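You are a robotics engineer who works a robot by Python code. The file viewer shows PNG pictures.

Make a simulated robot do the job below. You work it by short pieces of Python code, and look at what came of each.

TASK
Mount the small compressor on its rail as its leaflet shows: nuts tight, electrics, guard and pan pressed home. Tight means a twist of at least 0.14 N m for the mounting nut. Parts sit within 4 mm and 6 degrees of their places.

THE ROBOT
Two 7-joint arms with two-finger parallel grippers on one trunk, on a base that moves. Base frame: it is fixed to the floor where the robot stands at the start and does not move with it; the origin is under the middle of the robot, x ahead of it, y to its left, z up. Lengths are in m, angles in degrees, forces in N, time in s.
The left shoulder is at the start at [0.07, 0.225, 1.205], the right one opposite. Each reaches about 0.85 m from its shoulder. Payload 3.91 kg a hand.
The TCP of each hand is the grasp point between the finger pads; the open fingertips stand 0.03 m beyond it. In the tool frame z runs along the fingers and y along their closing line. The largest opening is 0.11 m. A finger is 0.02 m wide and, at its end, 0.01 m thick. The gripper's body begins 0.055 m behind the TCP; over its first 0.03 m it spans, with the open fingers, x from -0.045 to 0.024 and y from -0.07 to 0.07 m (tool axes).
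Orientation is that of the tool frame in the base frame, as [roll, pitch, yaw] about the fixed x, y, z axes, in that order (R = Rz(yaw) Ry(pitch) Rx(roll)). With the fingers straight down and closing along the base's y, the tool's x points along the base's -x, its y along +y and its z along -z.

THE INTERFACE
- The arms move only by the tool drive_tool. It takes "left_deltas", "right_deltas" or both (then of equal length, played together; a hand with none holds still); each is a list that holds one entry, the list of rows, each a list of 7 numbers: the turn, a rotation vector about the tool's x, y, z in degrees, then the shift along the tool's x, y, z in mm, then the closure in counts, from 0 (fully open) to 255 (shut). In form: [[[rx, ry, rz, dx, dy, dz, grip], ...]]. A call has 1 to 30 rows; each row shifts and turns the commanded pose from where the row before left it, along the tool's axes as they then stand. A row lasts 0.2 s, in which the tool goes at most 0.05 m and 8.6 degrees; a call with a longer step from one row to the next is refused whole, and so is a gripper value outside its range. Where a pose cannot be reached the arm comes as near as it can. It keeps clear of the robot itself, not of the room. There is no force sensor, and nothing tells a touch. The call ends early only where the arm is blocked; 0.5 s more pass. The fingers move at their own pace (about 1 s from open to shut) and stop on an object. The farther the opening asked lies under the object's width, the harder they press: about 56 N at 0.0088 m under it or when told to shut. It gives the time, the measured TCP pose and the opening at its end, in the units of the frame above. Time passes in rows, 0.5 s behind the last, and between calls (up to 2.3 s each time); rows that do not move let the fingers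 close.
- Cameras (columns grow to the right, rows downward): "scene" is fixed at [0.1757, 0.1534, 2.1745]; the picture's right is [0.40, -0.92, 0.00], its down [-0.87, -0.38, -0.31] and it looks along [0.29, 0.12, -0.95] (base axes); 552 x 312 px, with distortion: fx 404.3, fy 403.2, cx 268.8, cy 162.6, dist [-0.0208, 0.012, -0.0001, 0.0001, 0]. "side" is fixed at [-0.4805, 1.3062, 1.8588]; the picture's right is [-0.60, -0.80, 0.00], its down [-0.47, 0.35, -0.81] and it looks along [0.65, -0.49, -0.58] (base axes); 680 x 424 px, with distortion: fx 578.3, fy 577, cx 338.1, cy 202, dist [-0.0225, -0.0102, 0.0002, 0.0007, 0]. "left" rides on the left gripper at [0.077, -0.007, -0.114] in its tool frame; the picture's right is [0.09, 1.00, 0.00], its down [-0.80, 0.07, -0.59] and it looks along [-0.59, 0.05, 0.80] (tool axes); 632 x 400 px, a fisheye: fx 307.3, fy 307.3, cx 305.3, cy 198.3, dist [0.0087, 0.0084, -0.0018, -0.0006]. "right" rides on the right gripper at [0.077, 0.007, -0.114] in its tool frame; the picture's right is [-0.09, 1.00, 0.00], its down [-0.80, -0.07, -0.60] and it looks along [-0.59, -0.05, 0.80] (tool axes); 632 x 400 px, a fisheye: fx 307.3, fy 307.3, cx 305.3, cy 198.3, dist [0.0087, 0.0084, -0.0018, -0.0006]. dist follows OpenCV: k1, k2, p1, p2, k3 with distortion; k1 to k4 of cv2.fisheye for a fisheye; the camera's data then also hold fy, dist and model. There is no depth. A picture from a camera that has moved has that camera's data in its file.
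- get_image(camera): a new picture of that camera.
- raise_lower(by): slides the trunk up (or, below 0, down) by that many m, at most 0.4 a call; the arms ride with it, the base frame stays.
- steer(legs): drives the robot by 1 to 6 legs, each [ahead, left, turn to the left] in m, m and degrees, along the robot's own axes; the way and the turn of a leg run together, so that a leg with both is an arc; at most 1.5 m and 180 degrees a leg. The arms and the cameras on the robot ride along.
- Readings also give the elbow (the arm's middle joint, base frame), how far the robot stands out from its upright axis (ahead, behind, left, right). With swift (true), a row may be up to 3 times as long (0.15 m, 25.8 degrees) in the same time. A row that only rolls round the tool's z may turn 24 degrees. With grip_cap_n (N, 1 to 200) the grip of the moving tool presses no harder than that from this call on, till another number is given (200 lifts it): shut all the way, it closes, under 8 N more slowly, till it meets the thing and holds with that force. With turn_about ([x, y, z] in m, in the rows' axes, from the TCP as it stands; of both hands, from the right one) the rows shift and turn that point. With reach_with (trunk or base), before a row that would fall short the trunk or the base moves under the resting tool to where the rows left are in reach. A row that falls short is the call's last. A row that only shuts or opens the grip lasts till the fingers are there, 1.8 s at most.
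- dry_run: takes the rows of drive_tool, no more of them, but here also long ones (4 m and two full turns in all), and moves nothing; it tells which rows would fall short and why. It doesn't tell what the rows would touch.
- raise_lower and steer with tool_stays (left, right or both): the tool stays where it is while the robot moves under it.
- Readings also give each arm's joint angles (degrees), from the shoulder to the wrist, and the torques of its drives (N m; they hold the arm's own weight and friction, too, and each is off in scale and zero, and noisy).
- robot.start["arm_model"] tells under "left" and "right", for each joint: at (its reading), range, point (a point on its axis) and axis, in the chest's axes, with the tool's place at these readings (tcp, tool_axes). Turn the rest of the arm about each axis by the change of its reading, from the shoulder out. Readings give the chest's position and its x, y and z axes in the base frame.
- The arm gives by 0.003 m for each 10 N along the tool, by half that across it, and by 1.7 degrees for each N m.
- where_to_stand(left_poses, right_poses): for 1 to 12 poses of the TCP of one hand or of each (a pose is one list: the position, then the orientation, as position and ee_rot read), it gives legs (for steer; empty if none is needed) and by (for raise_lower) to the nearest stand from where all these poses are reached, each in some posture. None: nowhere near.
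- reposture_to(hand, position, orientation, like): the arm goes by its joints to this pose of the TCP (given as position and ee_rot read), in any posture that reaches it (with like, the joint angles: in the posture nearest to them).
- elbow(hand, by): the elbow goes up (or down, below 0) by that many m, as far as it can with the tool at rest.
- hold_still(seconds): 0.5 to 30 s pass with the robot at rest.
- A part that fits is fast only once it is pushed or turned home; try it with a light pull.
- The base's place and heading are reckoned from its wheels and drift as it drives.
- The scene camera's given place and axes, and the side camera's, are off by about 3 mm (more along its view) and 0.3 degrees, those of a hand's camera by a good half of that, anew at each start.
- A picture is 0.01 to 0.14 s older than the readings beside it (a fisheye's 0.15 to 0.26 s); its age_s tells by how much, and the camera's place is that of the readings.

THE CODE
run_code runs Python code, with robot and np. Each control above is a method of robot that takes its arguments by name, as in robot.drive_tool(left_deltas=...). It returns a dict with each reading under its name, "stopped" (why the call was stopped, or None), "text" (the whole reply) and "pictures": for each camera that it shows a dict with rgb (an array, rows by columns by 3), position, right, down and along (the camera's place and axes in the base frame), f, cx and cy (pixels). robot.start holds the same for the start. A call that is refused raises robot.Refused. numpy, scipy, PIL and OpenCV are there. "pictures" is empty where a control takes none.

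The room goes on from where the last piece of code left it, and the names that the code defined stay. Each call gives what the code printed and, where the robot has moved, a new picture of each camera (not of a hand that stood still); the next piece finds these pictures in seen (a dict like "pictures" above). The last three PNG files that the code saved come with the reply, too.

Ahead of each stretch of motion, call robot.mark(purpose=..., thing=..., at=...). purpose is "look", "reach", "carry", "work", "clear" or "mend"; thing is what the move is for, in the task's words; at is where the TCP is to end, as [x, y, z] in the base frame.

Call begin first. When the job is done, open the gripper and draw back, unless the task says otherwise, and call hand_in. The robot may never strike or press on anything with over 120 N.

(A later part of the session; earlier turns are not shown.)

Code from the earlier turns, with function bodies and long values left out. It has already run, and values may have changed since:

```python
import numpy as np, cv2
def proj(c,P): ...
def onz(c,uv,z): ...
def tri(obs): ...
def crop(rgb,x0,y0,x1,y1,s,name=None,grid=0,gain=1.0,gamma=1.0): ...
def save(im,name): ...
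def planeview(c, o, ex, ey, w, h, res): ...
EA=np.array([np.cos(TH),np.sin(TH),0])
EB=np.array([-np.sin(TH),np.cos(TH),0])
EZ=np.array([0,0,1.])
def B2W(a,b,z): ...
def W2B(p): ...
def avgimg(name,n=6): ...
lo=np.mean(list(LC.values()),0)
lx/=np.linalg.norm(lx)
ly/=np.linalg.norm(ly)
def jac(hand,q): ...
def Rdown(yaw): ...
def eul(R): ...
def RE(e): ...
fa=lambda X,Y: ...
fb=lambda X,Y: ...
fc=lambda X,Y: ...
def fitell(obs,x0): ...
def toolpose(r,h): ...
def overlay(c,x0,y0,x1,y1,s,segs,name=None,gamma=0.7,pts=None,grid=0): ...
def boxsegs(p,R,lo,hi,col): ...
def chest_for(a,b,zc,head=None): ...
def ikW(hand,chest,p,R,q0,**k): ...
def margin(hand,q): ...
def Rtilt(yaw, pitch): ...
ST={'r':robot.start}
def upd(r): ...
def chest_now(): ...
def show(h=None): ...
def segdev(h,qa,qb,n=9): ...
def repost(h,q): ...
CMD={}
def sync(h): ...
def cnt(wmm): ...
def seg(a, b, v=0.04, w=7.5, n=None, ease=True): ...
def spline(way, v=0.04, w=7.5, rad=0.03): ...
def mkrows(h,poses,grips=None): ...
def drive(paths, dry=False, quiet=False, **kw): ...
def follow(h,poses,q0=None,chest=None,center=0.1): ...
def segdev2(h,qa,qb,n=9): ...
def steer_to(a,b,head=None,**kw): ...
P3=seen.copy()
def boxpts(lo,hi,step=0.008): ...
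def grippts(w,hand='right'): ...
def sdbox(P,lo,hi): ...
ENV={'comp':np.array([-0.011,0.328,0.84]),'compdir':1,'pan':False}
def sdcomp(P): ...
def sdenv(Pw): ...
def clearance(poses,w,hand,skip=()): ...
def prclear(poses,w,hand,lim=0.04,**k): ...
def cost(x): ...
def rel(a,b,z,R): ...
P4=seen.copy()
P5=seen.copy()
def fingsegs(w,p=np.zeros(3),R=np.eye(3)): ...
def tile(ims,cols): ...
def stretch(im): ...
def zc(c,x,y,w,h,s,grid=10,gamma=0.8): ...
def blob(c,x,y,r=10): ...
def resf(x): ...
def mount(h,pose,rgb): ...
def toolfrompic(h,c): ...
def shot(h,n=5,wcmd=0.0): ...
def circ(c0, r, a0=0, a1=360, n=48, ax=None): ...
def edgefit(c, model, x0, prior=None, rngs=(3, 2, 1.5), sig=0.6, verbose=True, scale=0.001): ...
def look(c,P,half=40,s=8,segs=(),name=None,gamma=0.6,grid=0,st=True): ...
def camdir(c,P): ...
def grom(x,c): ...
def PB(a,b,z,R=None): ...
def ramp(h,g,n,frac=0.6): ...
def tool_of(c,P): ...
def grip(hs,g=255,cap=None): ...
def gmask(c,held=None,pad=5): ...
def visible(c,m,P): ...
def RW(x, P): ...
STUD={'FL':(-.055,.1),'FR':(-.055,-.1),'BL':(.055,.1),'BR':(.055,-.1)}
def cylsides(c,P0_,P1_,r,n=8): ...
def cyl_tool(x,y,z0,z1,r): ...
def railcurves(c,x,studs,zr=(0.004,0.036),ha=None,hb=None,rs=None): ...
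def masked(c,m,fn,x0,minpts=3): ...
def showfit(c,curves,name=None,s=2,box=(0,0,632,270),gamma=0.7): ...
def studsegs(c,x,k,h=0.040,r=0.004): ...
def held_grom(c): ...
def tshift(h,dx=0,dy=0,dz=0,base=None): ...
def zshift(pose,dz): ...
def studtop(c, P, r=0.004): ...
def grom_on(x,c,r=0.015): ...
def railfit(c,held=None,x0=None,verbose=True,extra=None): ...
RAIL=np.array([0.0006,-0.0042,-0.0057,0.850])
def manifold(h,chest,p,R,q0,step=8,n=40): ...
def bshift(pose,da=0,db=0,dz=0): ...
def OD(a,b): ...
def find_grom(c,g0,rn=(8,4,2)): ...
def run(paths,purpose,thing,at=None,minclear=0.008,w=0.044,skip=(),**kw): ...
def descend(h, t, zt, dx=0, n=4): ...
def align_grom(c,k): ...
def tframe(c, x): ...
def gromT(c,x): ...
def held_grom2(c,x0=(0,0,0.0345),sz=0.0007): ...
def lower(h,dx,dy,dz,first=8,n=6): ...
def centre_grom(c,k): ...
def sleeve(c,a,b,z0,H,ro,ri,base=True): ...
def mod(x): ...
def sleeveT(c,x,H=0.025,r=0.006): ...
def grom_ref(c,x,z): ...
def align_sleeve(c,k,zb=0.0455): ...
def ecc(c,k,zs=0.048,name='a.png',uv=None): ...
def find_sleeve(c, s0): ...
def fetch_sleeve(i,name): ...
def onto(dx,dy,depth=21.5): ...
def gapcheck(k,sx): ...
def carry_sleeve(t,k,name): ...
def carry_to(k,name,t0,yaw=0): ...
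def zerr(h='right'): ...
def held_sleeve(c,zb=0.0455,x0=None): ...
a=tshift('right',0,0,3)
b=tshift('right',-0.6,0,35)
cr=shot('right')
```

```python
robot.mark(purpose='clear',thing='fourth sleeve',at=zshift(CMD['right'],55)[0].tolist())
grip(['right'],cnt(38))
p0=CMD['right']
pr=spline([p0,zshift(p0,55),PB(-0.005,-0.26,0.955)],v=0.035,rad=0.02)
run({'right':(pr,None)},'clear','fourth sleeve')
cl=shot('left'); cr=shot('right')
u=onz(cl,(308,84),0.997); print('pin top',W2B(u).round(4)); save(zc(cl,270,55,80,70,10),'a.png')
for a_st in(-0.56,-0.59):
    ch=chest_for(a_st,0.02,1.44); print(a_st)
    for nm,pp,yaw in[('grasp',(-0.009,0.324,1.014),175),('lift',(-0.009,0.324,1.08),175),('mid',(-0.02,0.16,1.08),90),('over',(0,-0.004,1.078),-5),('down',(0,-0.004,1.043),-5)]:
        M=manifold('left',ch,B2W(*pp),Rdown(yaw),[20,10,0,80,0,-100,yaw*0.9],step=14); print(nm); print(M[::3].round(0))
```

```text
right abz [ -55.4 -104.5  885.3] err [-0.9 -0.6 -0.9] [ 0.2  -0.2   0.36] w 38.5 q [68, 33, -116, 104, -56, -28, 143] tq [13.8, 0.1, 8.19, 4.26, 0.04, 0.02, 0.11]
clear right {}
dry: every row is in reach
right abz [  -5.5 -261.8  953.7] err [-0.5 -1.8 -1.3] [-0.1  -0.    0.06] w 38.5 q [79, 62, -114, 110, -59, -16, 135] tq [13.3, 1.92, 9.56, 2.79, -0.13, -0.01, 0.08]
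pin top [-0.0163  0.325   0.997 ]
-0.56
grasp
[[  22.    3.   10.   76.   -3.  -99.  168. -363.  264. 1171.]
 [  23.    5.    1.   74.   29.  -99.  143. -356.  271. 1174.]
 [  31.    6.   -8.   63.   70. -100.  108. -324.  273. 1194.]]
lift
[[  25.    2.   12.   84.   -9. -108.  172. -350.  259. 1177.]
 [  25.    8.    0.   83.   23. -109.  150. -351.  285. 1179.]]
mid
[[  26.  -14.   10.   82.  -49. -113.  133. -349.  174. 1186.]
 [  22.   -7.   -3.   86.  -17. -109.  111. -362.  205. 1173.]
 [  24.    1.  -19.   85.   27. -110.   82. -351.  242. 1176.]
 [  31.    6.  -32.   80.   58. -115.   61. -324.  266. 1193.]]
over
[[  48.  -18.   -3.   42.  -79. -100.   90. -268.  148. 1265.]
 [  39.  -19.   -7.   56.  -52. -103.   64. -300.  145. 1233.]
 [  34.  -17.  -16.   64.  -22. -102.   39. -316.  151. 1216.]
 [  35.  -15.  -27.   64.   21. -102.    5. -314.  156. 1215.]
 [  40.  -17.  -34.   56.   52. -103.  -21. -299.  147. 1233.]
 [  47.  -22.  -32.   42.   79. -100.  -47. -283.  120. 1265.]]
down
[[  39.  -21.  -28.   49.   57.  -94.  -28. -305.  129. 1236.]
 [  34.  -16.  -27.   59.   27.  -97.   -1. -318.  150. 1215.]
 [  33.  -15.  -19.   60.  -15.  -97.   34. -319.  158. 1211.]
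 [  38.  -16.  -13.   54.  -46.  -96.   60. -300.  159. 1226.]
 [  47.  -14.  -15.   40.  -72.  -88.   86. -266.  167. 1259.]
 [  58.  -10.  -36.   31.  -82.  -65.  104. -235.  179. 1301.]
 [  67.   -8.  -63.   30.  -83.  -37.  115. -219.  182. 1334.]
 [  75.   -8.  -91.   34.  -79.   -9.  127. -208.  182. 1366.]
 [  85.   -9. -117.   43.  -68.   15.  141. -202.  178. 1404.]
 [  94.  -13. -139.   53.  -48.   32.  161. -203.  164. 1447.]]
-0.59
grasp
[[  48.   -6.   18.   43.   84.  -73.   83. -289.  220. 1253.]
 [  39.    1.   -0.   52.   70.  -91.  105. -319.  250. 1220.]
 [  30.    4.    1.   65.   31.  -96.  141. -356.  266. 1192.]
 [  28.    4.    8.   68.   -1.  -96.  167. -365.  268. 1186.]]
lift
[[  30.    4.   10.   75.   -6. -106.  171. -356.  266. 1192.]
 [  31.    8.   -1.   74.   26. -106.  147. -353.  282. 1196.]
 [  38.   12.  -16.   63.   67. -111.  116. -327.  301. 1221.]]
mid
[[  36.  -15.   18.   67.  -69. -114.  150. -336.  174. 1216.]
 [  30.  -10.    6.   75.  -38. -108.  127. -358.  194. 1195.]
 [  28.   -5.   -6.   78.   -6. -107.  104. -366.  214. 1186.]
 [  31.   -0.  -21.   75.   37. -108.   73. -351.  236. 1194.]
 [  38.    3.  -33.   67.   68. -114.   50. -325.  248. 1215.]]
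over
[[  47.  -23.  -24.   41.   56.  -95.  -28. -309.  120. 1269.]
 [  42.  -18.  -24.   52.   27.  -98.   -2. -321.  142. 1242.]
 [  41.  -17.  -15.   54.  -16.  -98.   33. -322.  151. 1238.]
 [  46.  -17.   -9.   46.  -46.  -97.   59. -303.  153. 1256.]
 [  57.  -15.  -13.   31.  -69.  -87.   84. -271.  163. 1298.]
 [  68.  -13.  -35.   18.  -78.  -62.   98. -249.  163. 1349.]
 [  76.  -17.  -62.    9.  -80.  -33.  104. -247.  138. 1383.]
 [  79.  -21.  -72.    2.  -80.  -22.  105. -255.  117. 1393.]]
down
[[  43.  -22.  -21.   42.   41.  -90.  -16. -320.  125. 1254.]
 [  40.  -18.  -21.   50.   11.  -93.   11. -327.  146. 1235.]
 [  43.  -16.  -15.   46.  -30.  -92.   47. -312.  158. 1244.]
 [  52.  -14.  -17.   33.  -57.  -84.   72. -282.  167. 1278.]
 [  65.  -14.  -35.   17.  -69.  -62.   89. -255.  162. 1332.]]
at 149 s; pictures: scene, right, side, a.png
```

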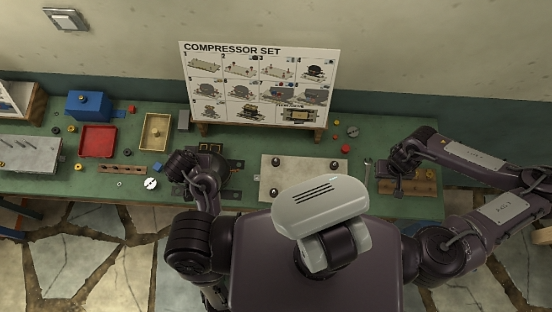

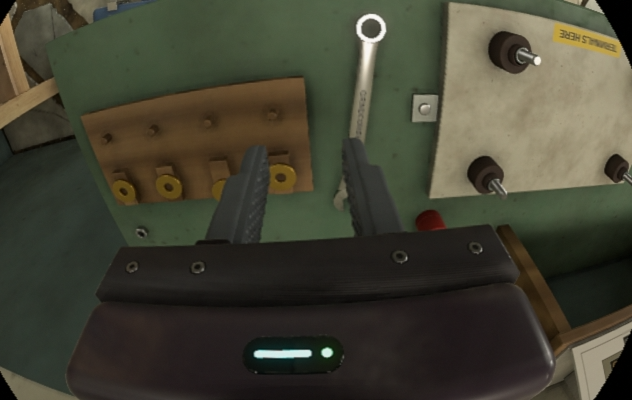

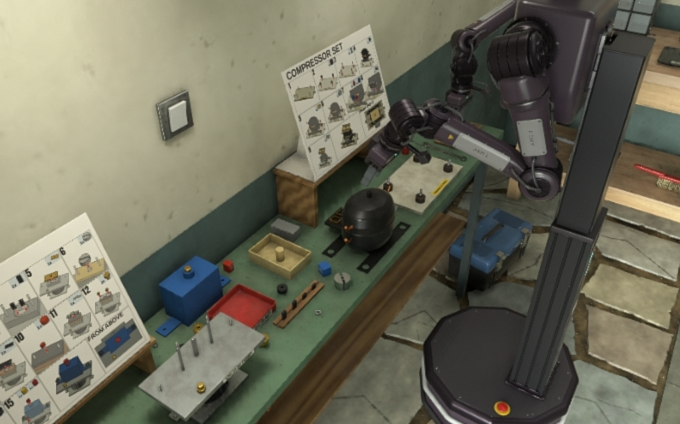

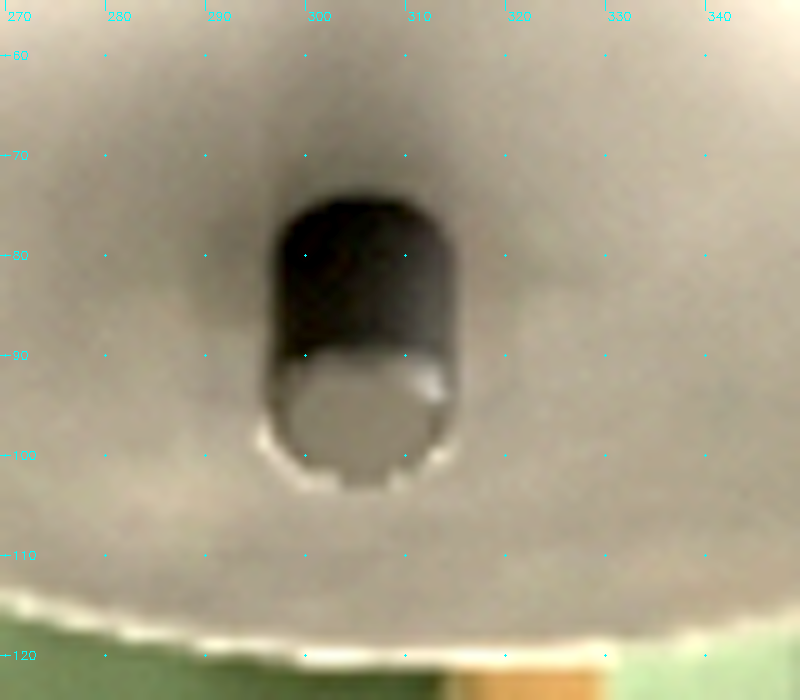

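```python
def pinm(c,x):
    P=B2W(x[0],x[1],x[2]); d=camdir(c,P); r=x[3]
    return [circ(P-EZ*x[4],r,d-60,d+60,12),circ(P-EZ*0.001,r,d+110,d+150,5),circ(P-EZ*0.001,r,d+210,d+250,5),circ(P,r-0.001,d+160,d+200,5)]+cylsides(c,P-EZ*0.002,P-EZ*(x[4]-0.001),r,8)
p=W2B(onz(cl,(305.5,96.3),0.997)); x=edgefit(cl,lambda x:pinm(cl,x),[p[0],p[1],0.997,0.006,0.013],prior=lambda x:[(x[2]-0.997)/0.00005],rngs=(2,1.5)); print((x*1000).round(2))
ch=chest_for(-0.615,-0.08,1.44)
for nm,pp,yaw in[('grasp',(-0.009,0.324,1.014),178),('lift',(-0.009,0.324,1.08),178),('mid',(-0.02,0.16,1.08),90),('over',(0,-0.004,1.078),-2),('down',(0,-0.004,1.043),-2)]:
    print(nm,ikW('left',ch,B2W(*pp),Rdown(yaw),[20,10,0,80,0,-100,yaw*0.9])[0].round(0))
print(ikW('right',ch,B2W(-0.005,-0.26,0.995),Rdown(0),ST['r']['right_joint angles']))
robot.mark(purpose='reach',thing='compressor',at=B2W(-0.009,0.324,1.014).tolist())
upd(robot.raise_lower(by=0.04))
steer_to(-0.615,-0.08,tool_stays='both'); show()
```

```text
fit rms px 0.35 used [12, 5, 5, 5, 8, 8]
[ -6.08 324.26 997.     5.87  15.47]
grasp [ 48.   7.  15.  36.  51. -82. 112.]
lift [ 45.  12.   2.  49.  52. -99. 116.]
mid [  32.    2.   -2.   73.   11. -105.   80.]
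over [  39.  -10.  -13.   59.    6. -100.    8.]
down [ 39. -10. -12.  55.   1. -95.  12.]
(array([ 72.91748659,  10.44946415, -95.40973452,  30.77223098, -71.41910408,  -1.4491841 , 110.88758897]), np.float64(1.1443916996305594e-16), np.float64(1.8843898005440654e-14))
left abz [ -16.8  325.7 1106.2] rot [ 0.1 24.   0.1] w 44.6 q [26.7, 0.5, 22.5, 86.8, 32.3, -89.2, -54.7] tq [13.8, 3.83, -1.28, 8.39, -0.42, 0.11, -0.09]
right abz [  -1.4 -258.9  993.1] rot [ 0.2 -0.1 -0. ] w 38.5 q [78.9, 13.7, -112.3, 42.8, -64.6, 10.0, 123.3] tq [23.78, 0.73, 7.2, -1.05, -0.05, 0.0, 0.13]
t 155.8 chest [-604.  -78. 1440.] head [0.0241, -0.0853, 19.8]
at 156 s; pictures: scene, right, left, side
```

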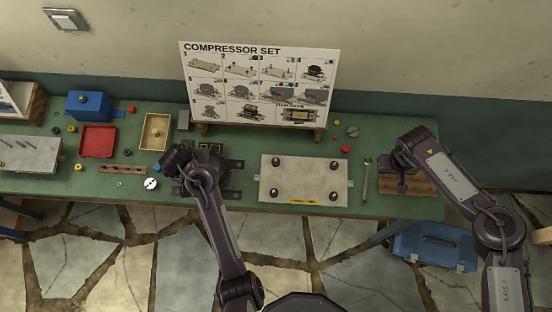

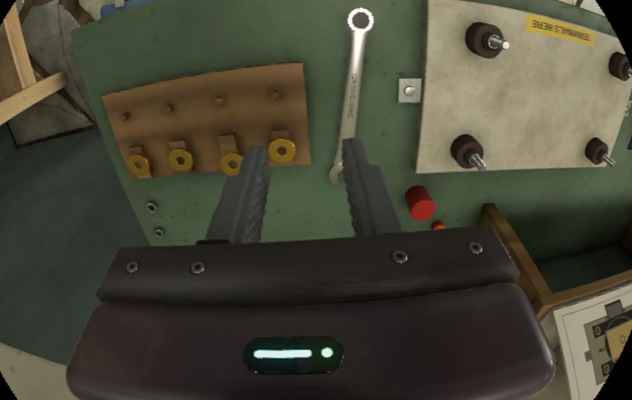

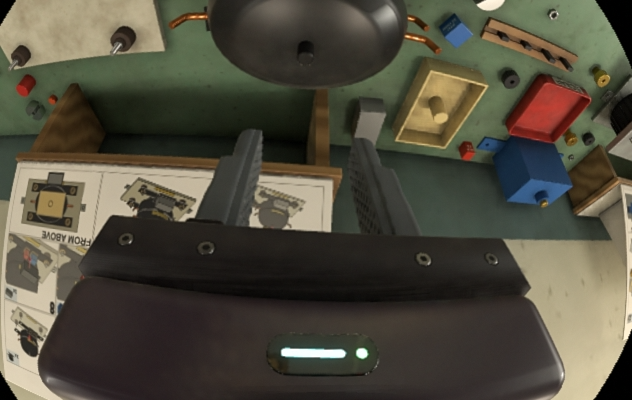

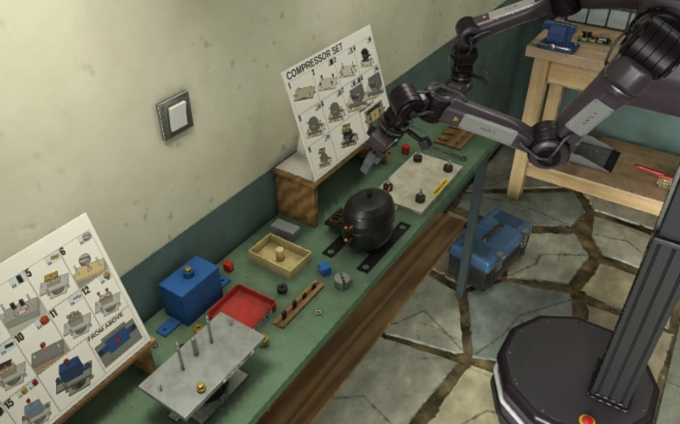

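```python
cl=shot('left',8); cr=shot('right',8); cl_prev=cl
for h,c in(('left',cl),('right',cr)): CMD[h]=(c['p1'],CMD[h][1]); print(W2B(c['p1']).round(4),W2B(c['p2']).round(4))
def railfit2(c,x0,held=None,extra=None,rngs=(8,5,3,1.5),sp=(0.01,0.01,0.02,0.002)):
    m=gmask(c,held)
    for X in (extra or []): cv2.fillConvexPoly(m,cv2.convexHull(proj(c,X).astype(np.int32)),1)
    mod=masked(c,m,lambda x:railcurves(c,x,[]),x0)
    return edgefit(c,mod,x0,prior=lambda x:(x-x0)/np.array(sp),rngs=rngs),mod
ex=[np.concatenate([circ(RW(RAIL,[*STUD[j],z])[0],0.018) for z in(0,0.02,0.04)]) for j in STUD]
x,mod=railfit2(cr,RAIL,extra=ex); print((x*1000).round(2)); RAILn=x
showfit(cr,mod(x),'a.png')
p=W2B(onz(cl,(305.5,59),0.998)); x=edgefit(cl,lambda x:pinm(cl,x),[p[0],p[1],0.998,0.006,0.015],prior=lambda x:[(x[2]-0.998)/0.00005],rngs=(3,2,1.5)); print((x*1000).round(2)); pin=x
look(cl,B2W(*x[:3]),25,10,pinm(cl,x),'b.png')
d=RW(RAILn,[0,0,0])[0]-B2W(0,0,RAILn[3])
save(planeview(cl,lo+d+lx*0.105+ly*0.04,lx,ly,0.22,0.22,0.0002),'c.png')
```

```text
[-0.0158  0.3267  1.1076] [-0.0168  0.3257  1.1062]
[-0.0015 -0.2605  0.9933] [-0.0014 -0.2589  0.9931]
  fit rms px 0.22 used [46, 9, 28, 16, 15]
[  1.46  -4.24  -5.76 850.08]
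  fit rms px 0.25 used [12, 5, 5, 5, 8, 8]
[ -4.29 323.09 998.     5.77  15.47]
at 156 s; pictures: a.png, b.png, c.png
```

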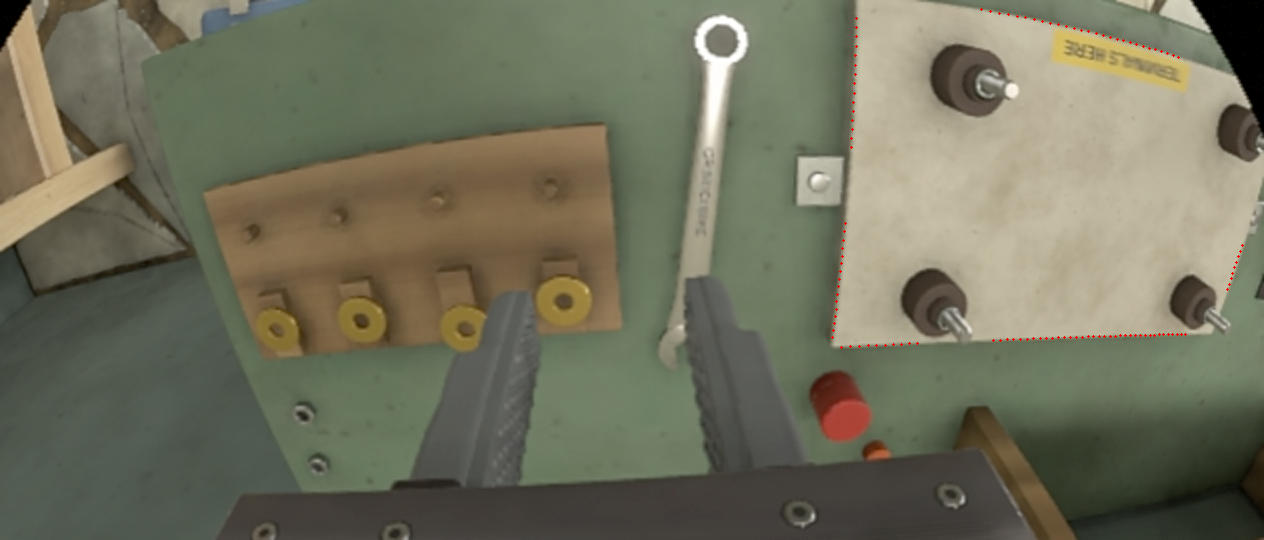

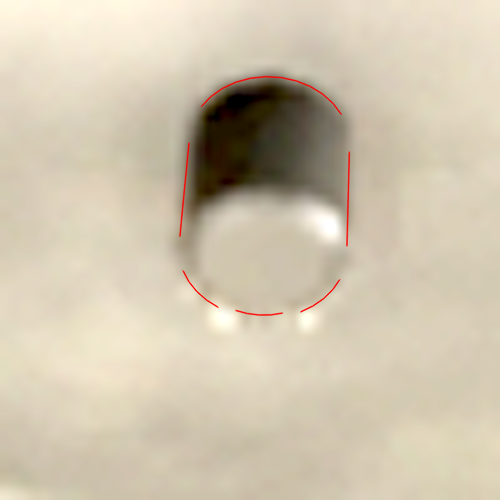

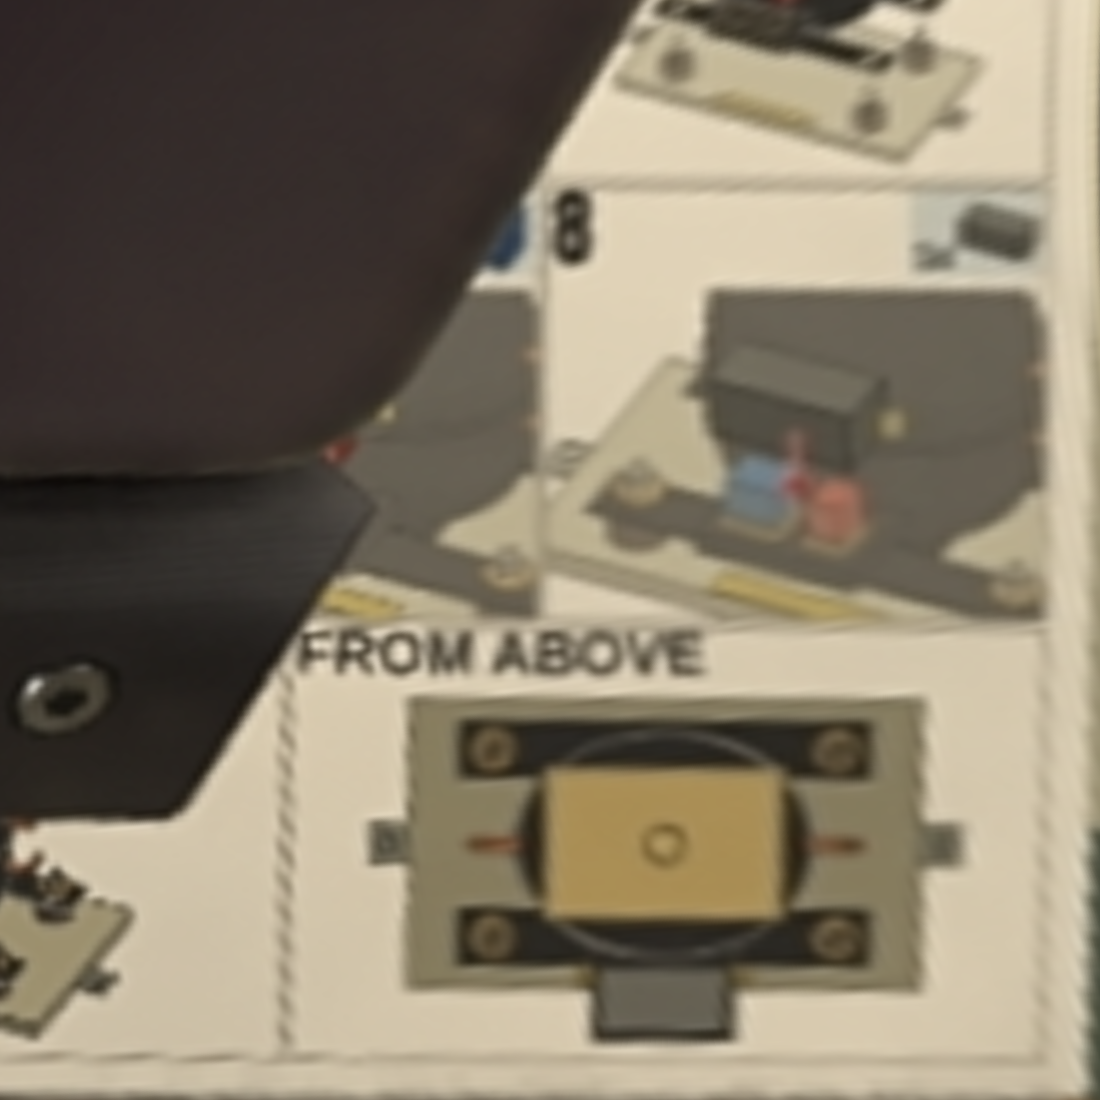

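```python
RAIL=RAILn.copy(); ENV['comp']=np.array([-0.007,0.323,0.838])
def Rlean(yaw,lean,ldir=0):
    # Rdown(yaw) with the body leaning by lean toward the bench direction of the camera at yaw ldir
    return Rtilt(ldir,lean)@Rdown(ldir).T@Rdown(yaw)
way=[CMD['left']]+[PB(-0.0165+0.010*t,0.3255-0.0025*t,1.107-0.055*t,Rlean(179*t,24*(1-t))) for t in np.linspace(0,1,7)[1:]]+[PB(-0.0065,0.323,1.038,Rdown(179))]
pl=spline(way,w=8.0,rad=0.012); print(len(pl))
run({'left':(pl,ramp('left',cnt(26),len(pl)))},'reach','compressor',B2W(-0.0065,0.323,1.014),w=0.04)
cl=shot('left'); p=[-0.0065,0.323]
save(zc(cl,255,90,100,100,8),'a.png')
```

```text
24
clear left {'shell': (27, 'tip', 23), 'pin': (19, 'tip', 23)}
dry: every row is in reach
left abz [  -8.8  320.4 1039.3] err [-2.3 -2.6  1.3] [-0.1  -0.1   0.26] w 26.2 q [51, 7, 12, 38, 73, -85, 93] tq [17.57, 2.43, -0.99, 8.19, 0.05, -0.21, -0.05]
at 162 s; pictures: scene, left, side, a.png
```

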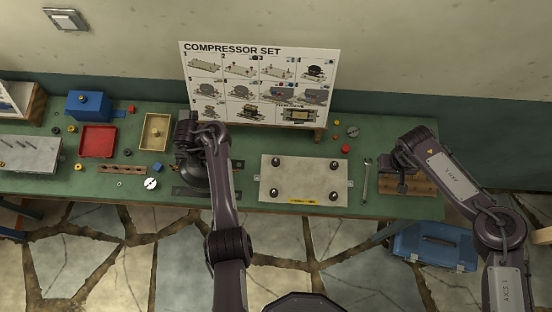

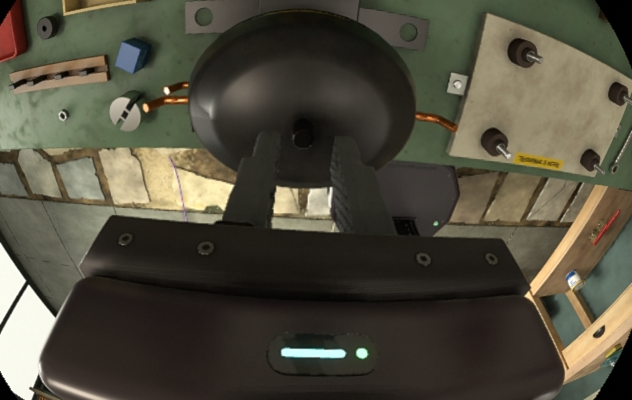

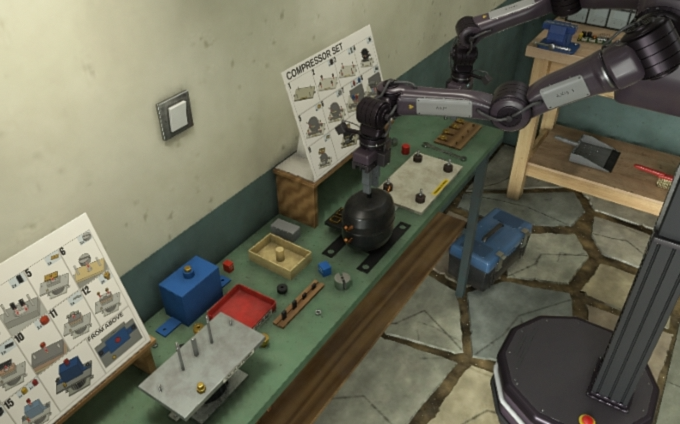

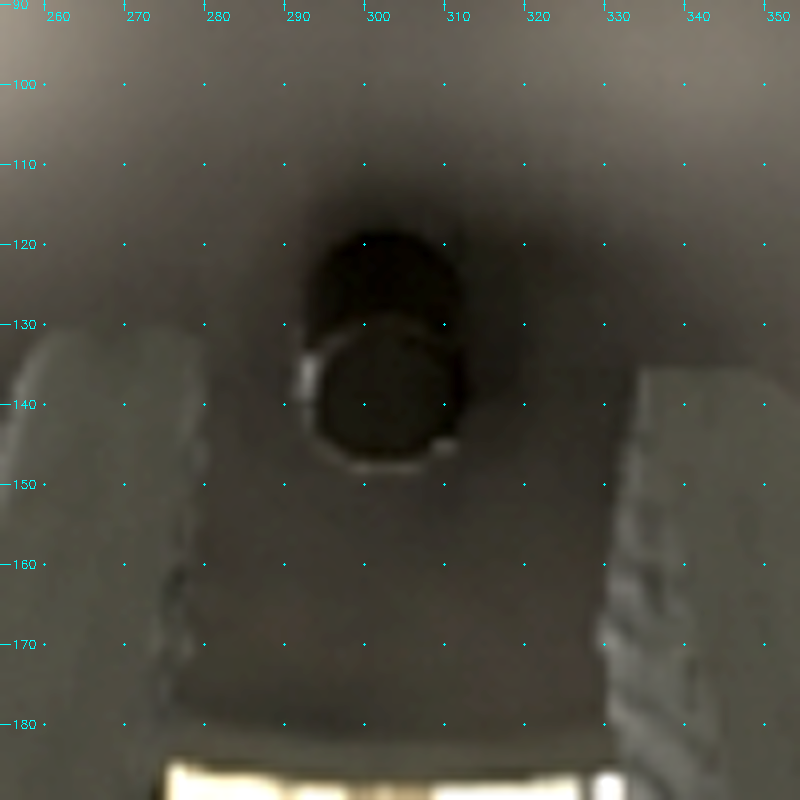

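```python
p,e=tri([(cl,(302.5,139.0)),(cl_prev,tuple(proj(cl_prev,B2W(*pin[:3]))[0]))]); print(W2B(p).round(4),e)
q=W2B(p)
x=edgefit(cl,lambda x:pinm(cl,x),[q[0],q[1],q[2],0.0058,0.0155],prior=lambda x:[(x[2]-q[2])/0.00005],rngs=(2,1.5)); print((x*1000).round(2))
t=tool_of(cl,B2W(*x[:3]))*1000; print('pin top in tool',t)
def holes(c,uvs,z,r=0.0088):
    out=[]
    for uv in uvs:
        p=W2B(onz(c,uv,z)); y=edgefit(c,lambda y:[circ(B2W(y[0],y[1],z),y[2],0,345,24)],[p[0],p[1],r],rngs=(3,1.5),verbose=False); out.append(y)
    return np.array(out)
Hh=holes(cl,[(205,17),(408,32)],0.8405); print((Hh*1000).round(2),np.linalg.norm(Hh[0,:2]-Hh[1,:2]),np.degrees(np.arctan2(Hh[1,0]-Hh[0,0],Hh[0,1]-Hh[1,1])))
```

```text
[-0.0069  0.3225  1.0018] [[-0.9, -0.0], [-0.7, -0.0]]
  fit rms px 0.34 used [12, 5, 5, 5, 8, 7]
[  -6.97  322.   1001.83    5.58   16.36]
pin top in tool [ 2.46812458 -1.72155686 37.92797521]
[[ 48.3  422.27   9.56]
 [ 45.52 220.59   9.75]] 0.20169898500680383 -0.7906533993723791
at 162 s; pictures: none, as the robot has not moved
```

```python
a=tshift('left',1.6,-1.7,8); b=tshift('left',1.6,-1.7,24.3)
run({'left':([a]+seg(a,b,n=3),None)},'reach','compressor',w=0.026,minclear=-0.005)
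cl=shot('left'); save(zc(cl,255,110,100,100,8),'a.png')
p=W2B(cl['tool'][0]+cl['tool'][1]@[0,0,0.0155])
x=edgefit(cl,lambda x:pinm(cl,x),[p[0],p[1],p[2],0.0057,0.0155],prior=lambda x:[(x[2]-p[2])/0.00005],rngs=(4,2,1.5)); print((x*1000).round(2),tool_of(cl,B2W(*x[:3]))*1000); tq0=np.array(ST['r']['left_joint torques'])
```

```text
clear left {'shell': (1, 'tip', 3), 'pin': (6, 'tip', 1)}
dry: every row is in reach
left abz [  -7.1  322.5 1014.4] err [-2.2 -2.1  0.7] [-0.1  -0.2   0.26] w 26.2 q [50, 6, 18, 35, 65, -79, 98] tq [17.25, 2.49, -1.38, 8.26, 0.09, -0.1, -0.04]
  fit rms px 0.16 used [4, 5, 5, 5, 0, 7]
[ -5.36 322.95 999.76   5.39  17.21] [ 1.96472417 -0.43333502 15.4919342 ]
at 163 s; pictures: scene, left, side, a.png
```

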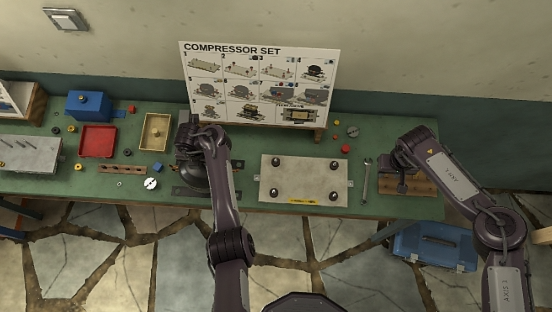

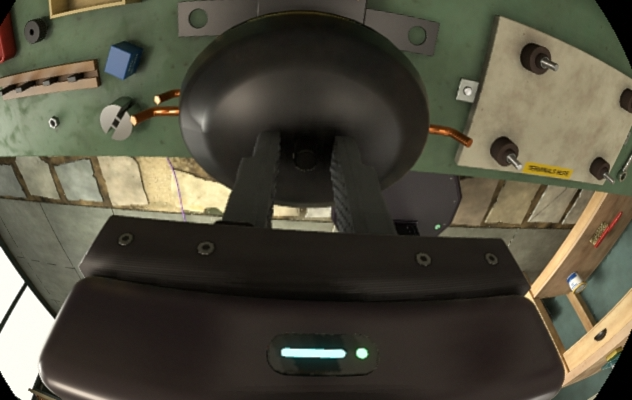

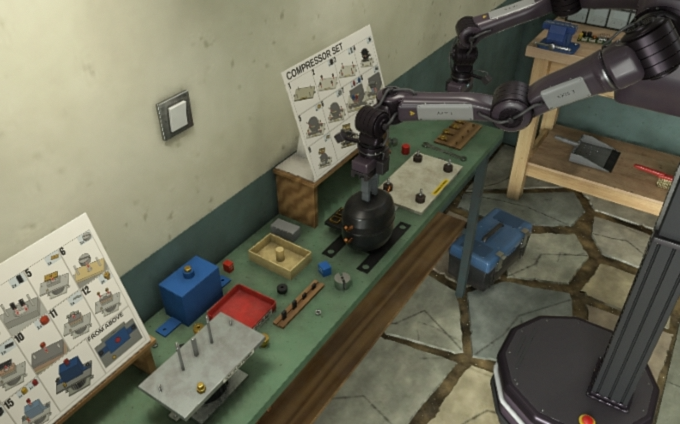

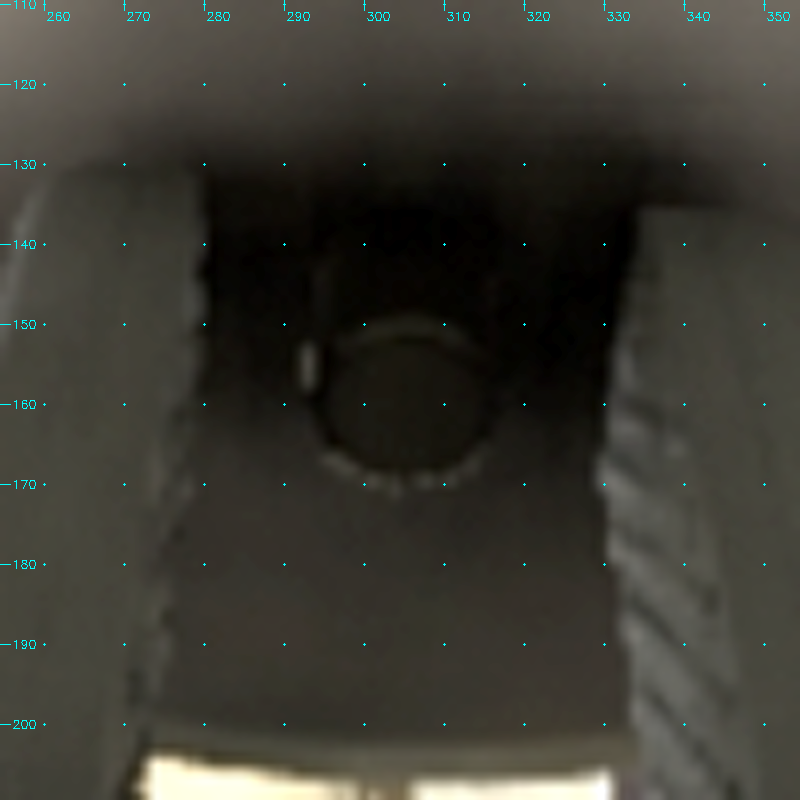

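```python
drive({'left':([tshift('left',1.0,-0.3,2.0)],None)})
tq0=np.array(ST['r']['left_joint torques'])
grip(['left'],255,200)
c0=shot('left')
robot.mark(purpose='carry',thing='compressor',at=B2W(0.001,-0.004,1.043).tolist())
p0=CMD['left']; drive({'left':(seg(p0,zshift(p0,18),n=5),255)})
cl=shot('left')
def wrench(h,tq_ref,q=None):
    q=ST['r'][h+'_joint angles'] if q is None else q; p,R,J,_=jac(h,q); dt=np.array(ST['r'][h+'_joint torques'])-tq_ref
    cR=chest_now()[1]; F=np.linalg.lstsq(J[:3].T,dt,rcond=None)[0]; return (cR@F)@np.c_[EA,EB,EZ]
print('force by the arm',wrench('left',tq0).round(1))
save(tile([crop(c0,160,0,480,200,3,gamma=0.6),crop(cl,160,0,480,200,3,gamma=0.6)],1),'a.png')
```

```text
left abz [  -7.   322.7 1014. ] err [-3.1 -2.3  2.3] [0.   0.   0.26] w 26.2 q [51, 6, 18, 35, 64, -78, 99] tq [16.69, 2.34, -0.83, 6.6, -0.12, -0.09, 0.01]
left abz [  -6.7  322.7 1014.1] err [-2.9 -2.2  2.4] [-0.1  -0.1   0.36] w 11.4 q [51, 6, 18, 35, 64, -78, 99] tq [16.91, 3.08, -0.8, 6.93, -0.24, 0.09, 0.03]
left abz [  -4.7  324.3 1017.2] err [ -0.8  -0.6 -12.5] [-0.1  -0.3   0.36] w 11.4 q [50, 6, 16, 37, 69, -81, 96] tq [33.59, 7.58, -3.6, 17.74, 0.02, 0.12, 0.0]
force by the arm [-1.8  1.8 34.6]
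at 165 s; pictures: scene, left, side, a.png
```

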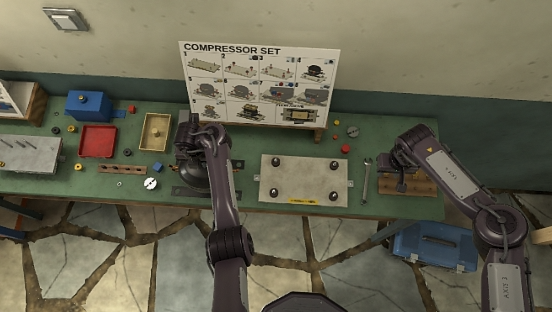

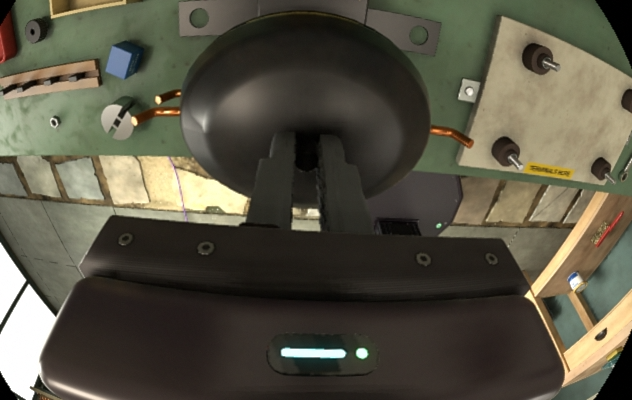

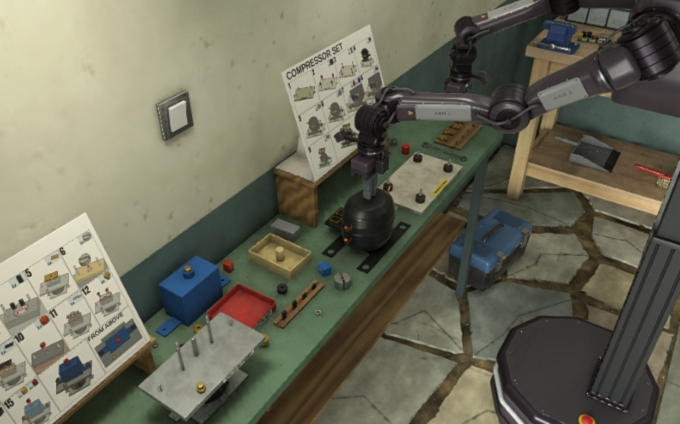

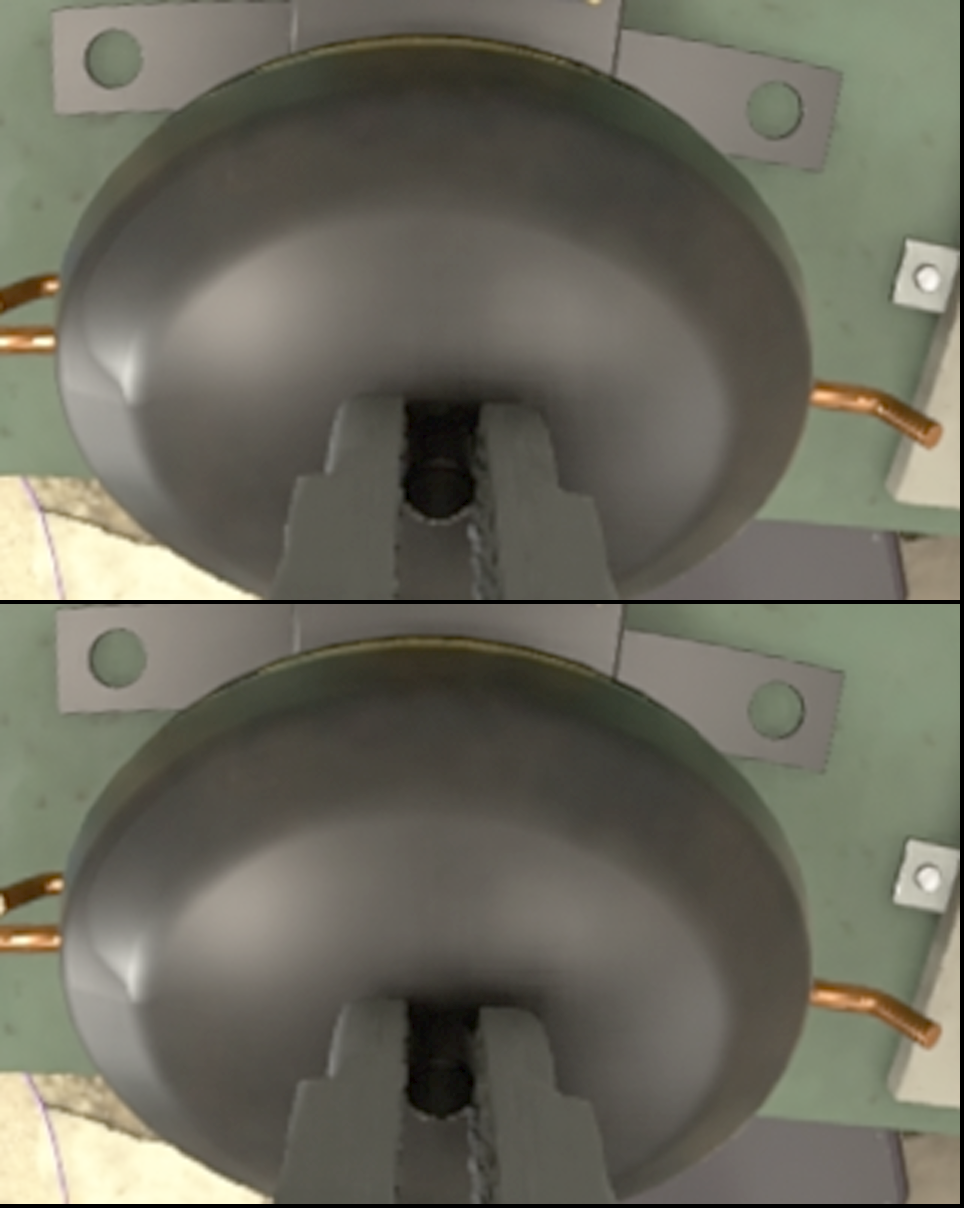

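```python
def tmatch(a,b,box,rng=8):
    x0,y0,x1,y1=box; A=a['rgb'].astype(np.float32).mean(2); Bm=b['rgb'].astype(np.float32).mean(2); up=lambda im:cv2.resize(im,None,fx=8,fy=8,interpolation=cv2.INTER_CUBIC)
    ry0=min(rng,y0); rx0=min(rng,x0)
    r=cv2.matchTemplate(up(Bm[y0-ry0:y1+rng,x0-rx0:x1+rng]),up(A[y0:y1,x0:x1]),cv2.TM_CCOEFF_NORMED); _,m,_,l=cv2.minMaxLoc(r); return round(l[0]/8-rx0,2),round(l[1]/8-ry0,2),round(m,2)
BX=dict(pin=(297,160,315,178),holeL=(184,6,212,33),holeR=(404,22,432,50),tubeL=(128,92,172,128),tubeR=(438,122,476,150),tab=(455,78,482,104),nut=(45,112,65,132),blue=(105,42,145,80),fing=(262,126,290,165))
for k,b in BX.items(): print(k,tmatch(c0,cl,b))
upd(robot.hold_still(seconds=1.0)); c2=shot('left'); print('after 1 s')
for k,b in BX.items(): print(k,tmatch(cl,c2,b))
print(wrench('left',tq0).round(1),zerr('left'))
S2=avgimg('side'); save(tile([crop(P5['side'],315,175,415,280,7,gamma=0.6),crop(S2,315,175,415,280,7,gamma=0.6)],2),'a.png')
```

```text
pin (0.62, -1.75, 0.95)
holeL (1.38, -1.62, 0.99)
holeR (0.62, -1.25, 0.97)
tubeL (1.75, -1.75, 0.96)
tubeR (-0.12, -1.25, 0.98)
tab (0.25, -1.38, 0.99)
nut (1.62, -2.0, 0.97)
blue (1.62, -1.75, 1.0)
fing (0.62, -0.25, 0.98)
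after 1 s
pin (-0.62, -1.88, 0.96)
holeL (-0.5, 0.38, 0.99)
holeR (-1.88, -0.25, 0.97)
tubeL (0.12, -0.25, 0.97)
tubeR (-1.38, -1.38, 0.98)
tab (-1.75, -0.88, 0.99)
nut (-0.25, 0.25, 0.98)
blue (-0.12, 0.0, 1.0)
fing (-0.12, -0.75, 0.98)
[-1.1  2.7 33.7] -12.499999999999956
at 166 s; pictures: scene, side, a.png
```

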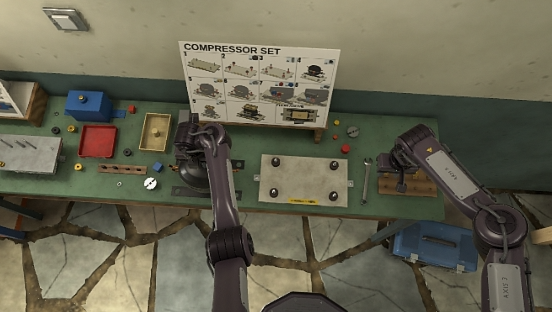

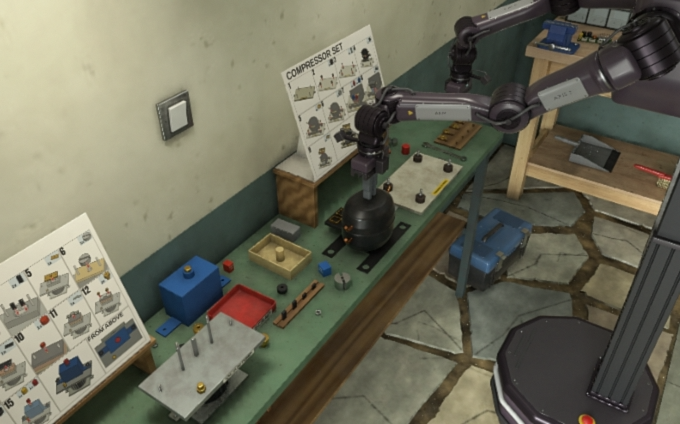

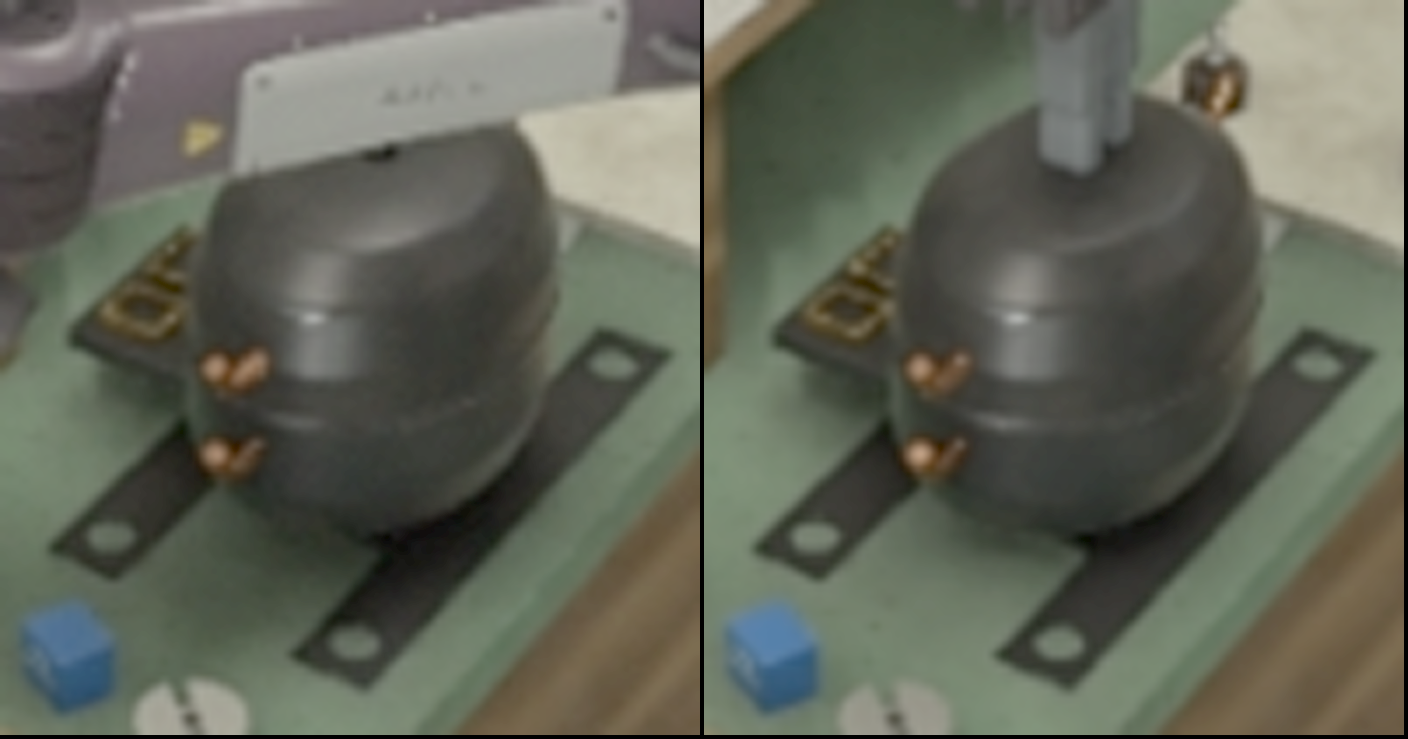

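```python
robot.mark(purpose='mend',thing='compressor',at=zshift(CMD['left'],-12)[0].tolist())
p0=CMD['left']; drive({'left':(seg(p0,zshift(p0,-12),n=3),255)})
cl=shot('left'); cpin=cl
save(tile([zc(cl,115,75,90,70,7),zc(cl,410,105,90,70,7),zc(cl_prev,160,0,90,70,7),zc(cl_prev,385,0,90,70,7)],2),'a.png')
save(tile([crop(P4['left'],0,0,170,160,5,gamma=0.55,grid=20),crop(P3['left'],240,75,310,125,10,gamma=0.55,grid=10)],2),'b.png')
```

```text
left abz [  -4.8  324.3 1017.3] err [-0.9 -0.6 -0.4] [-0.1  -0.1   0.06] w 11.3 q [51, 6, 18, 35, 66, -79, 98] tq [24.33, 5.09, -2.17, 12.65, -0.44, 0.93, 0.04]
at 167 s; pictures: scene, side, a.png, b.png
```

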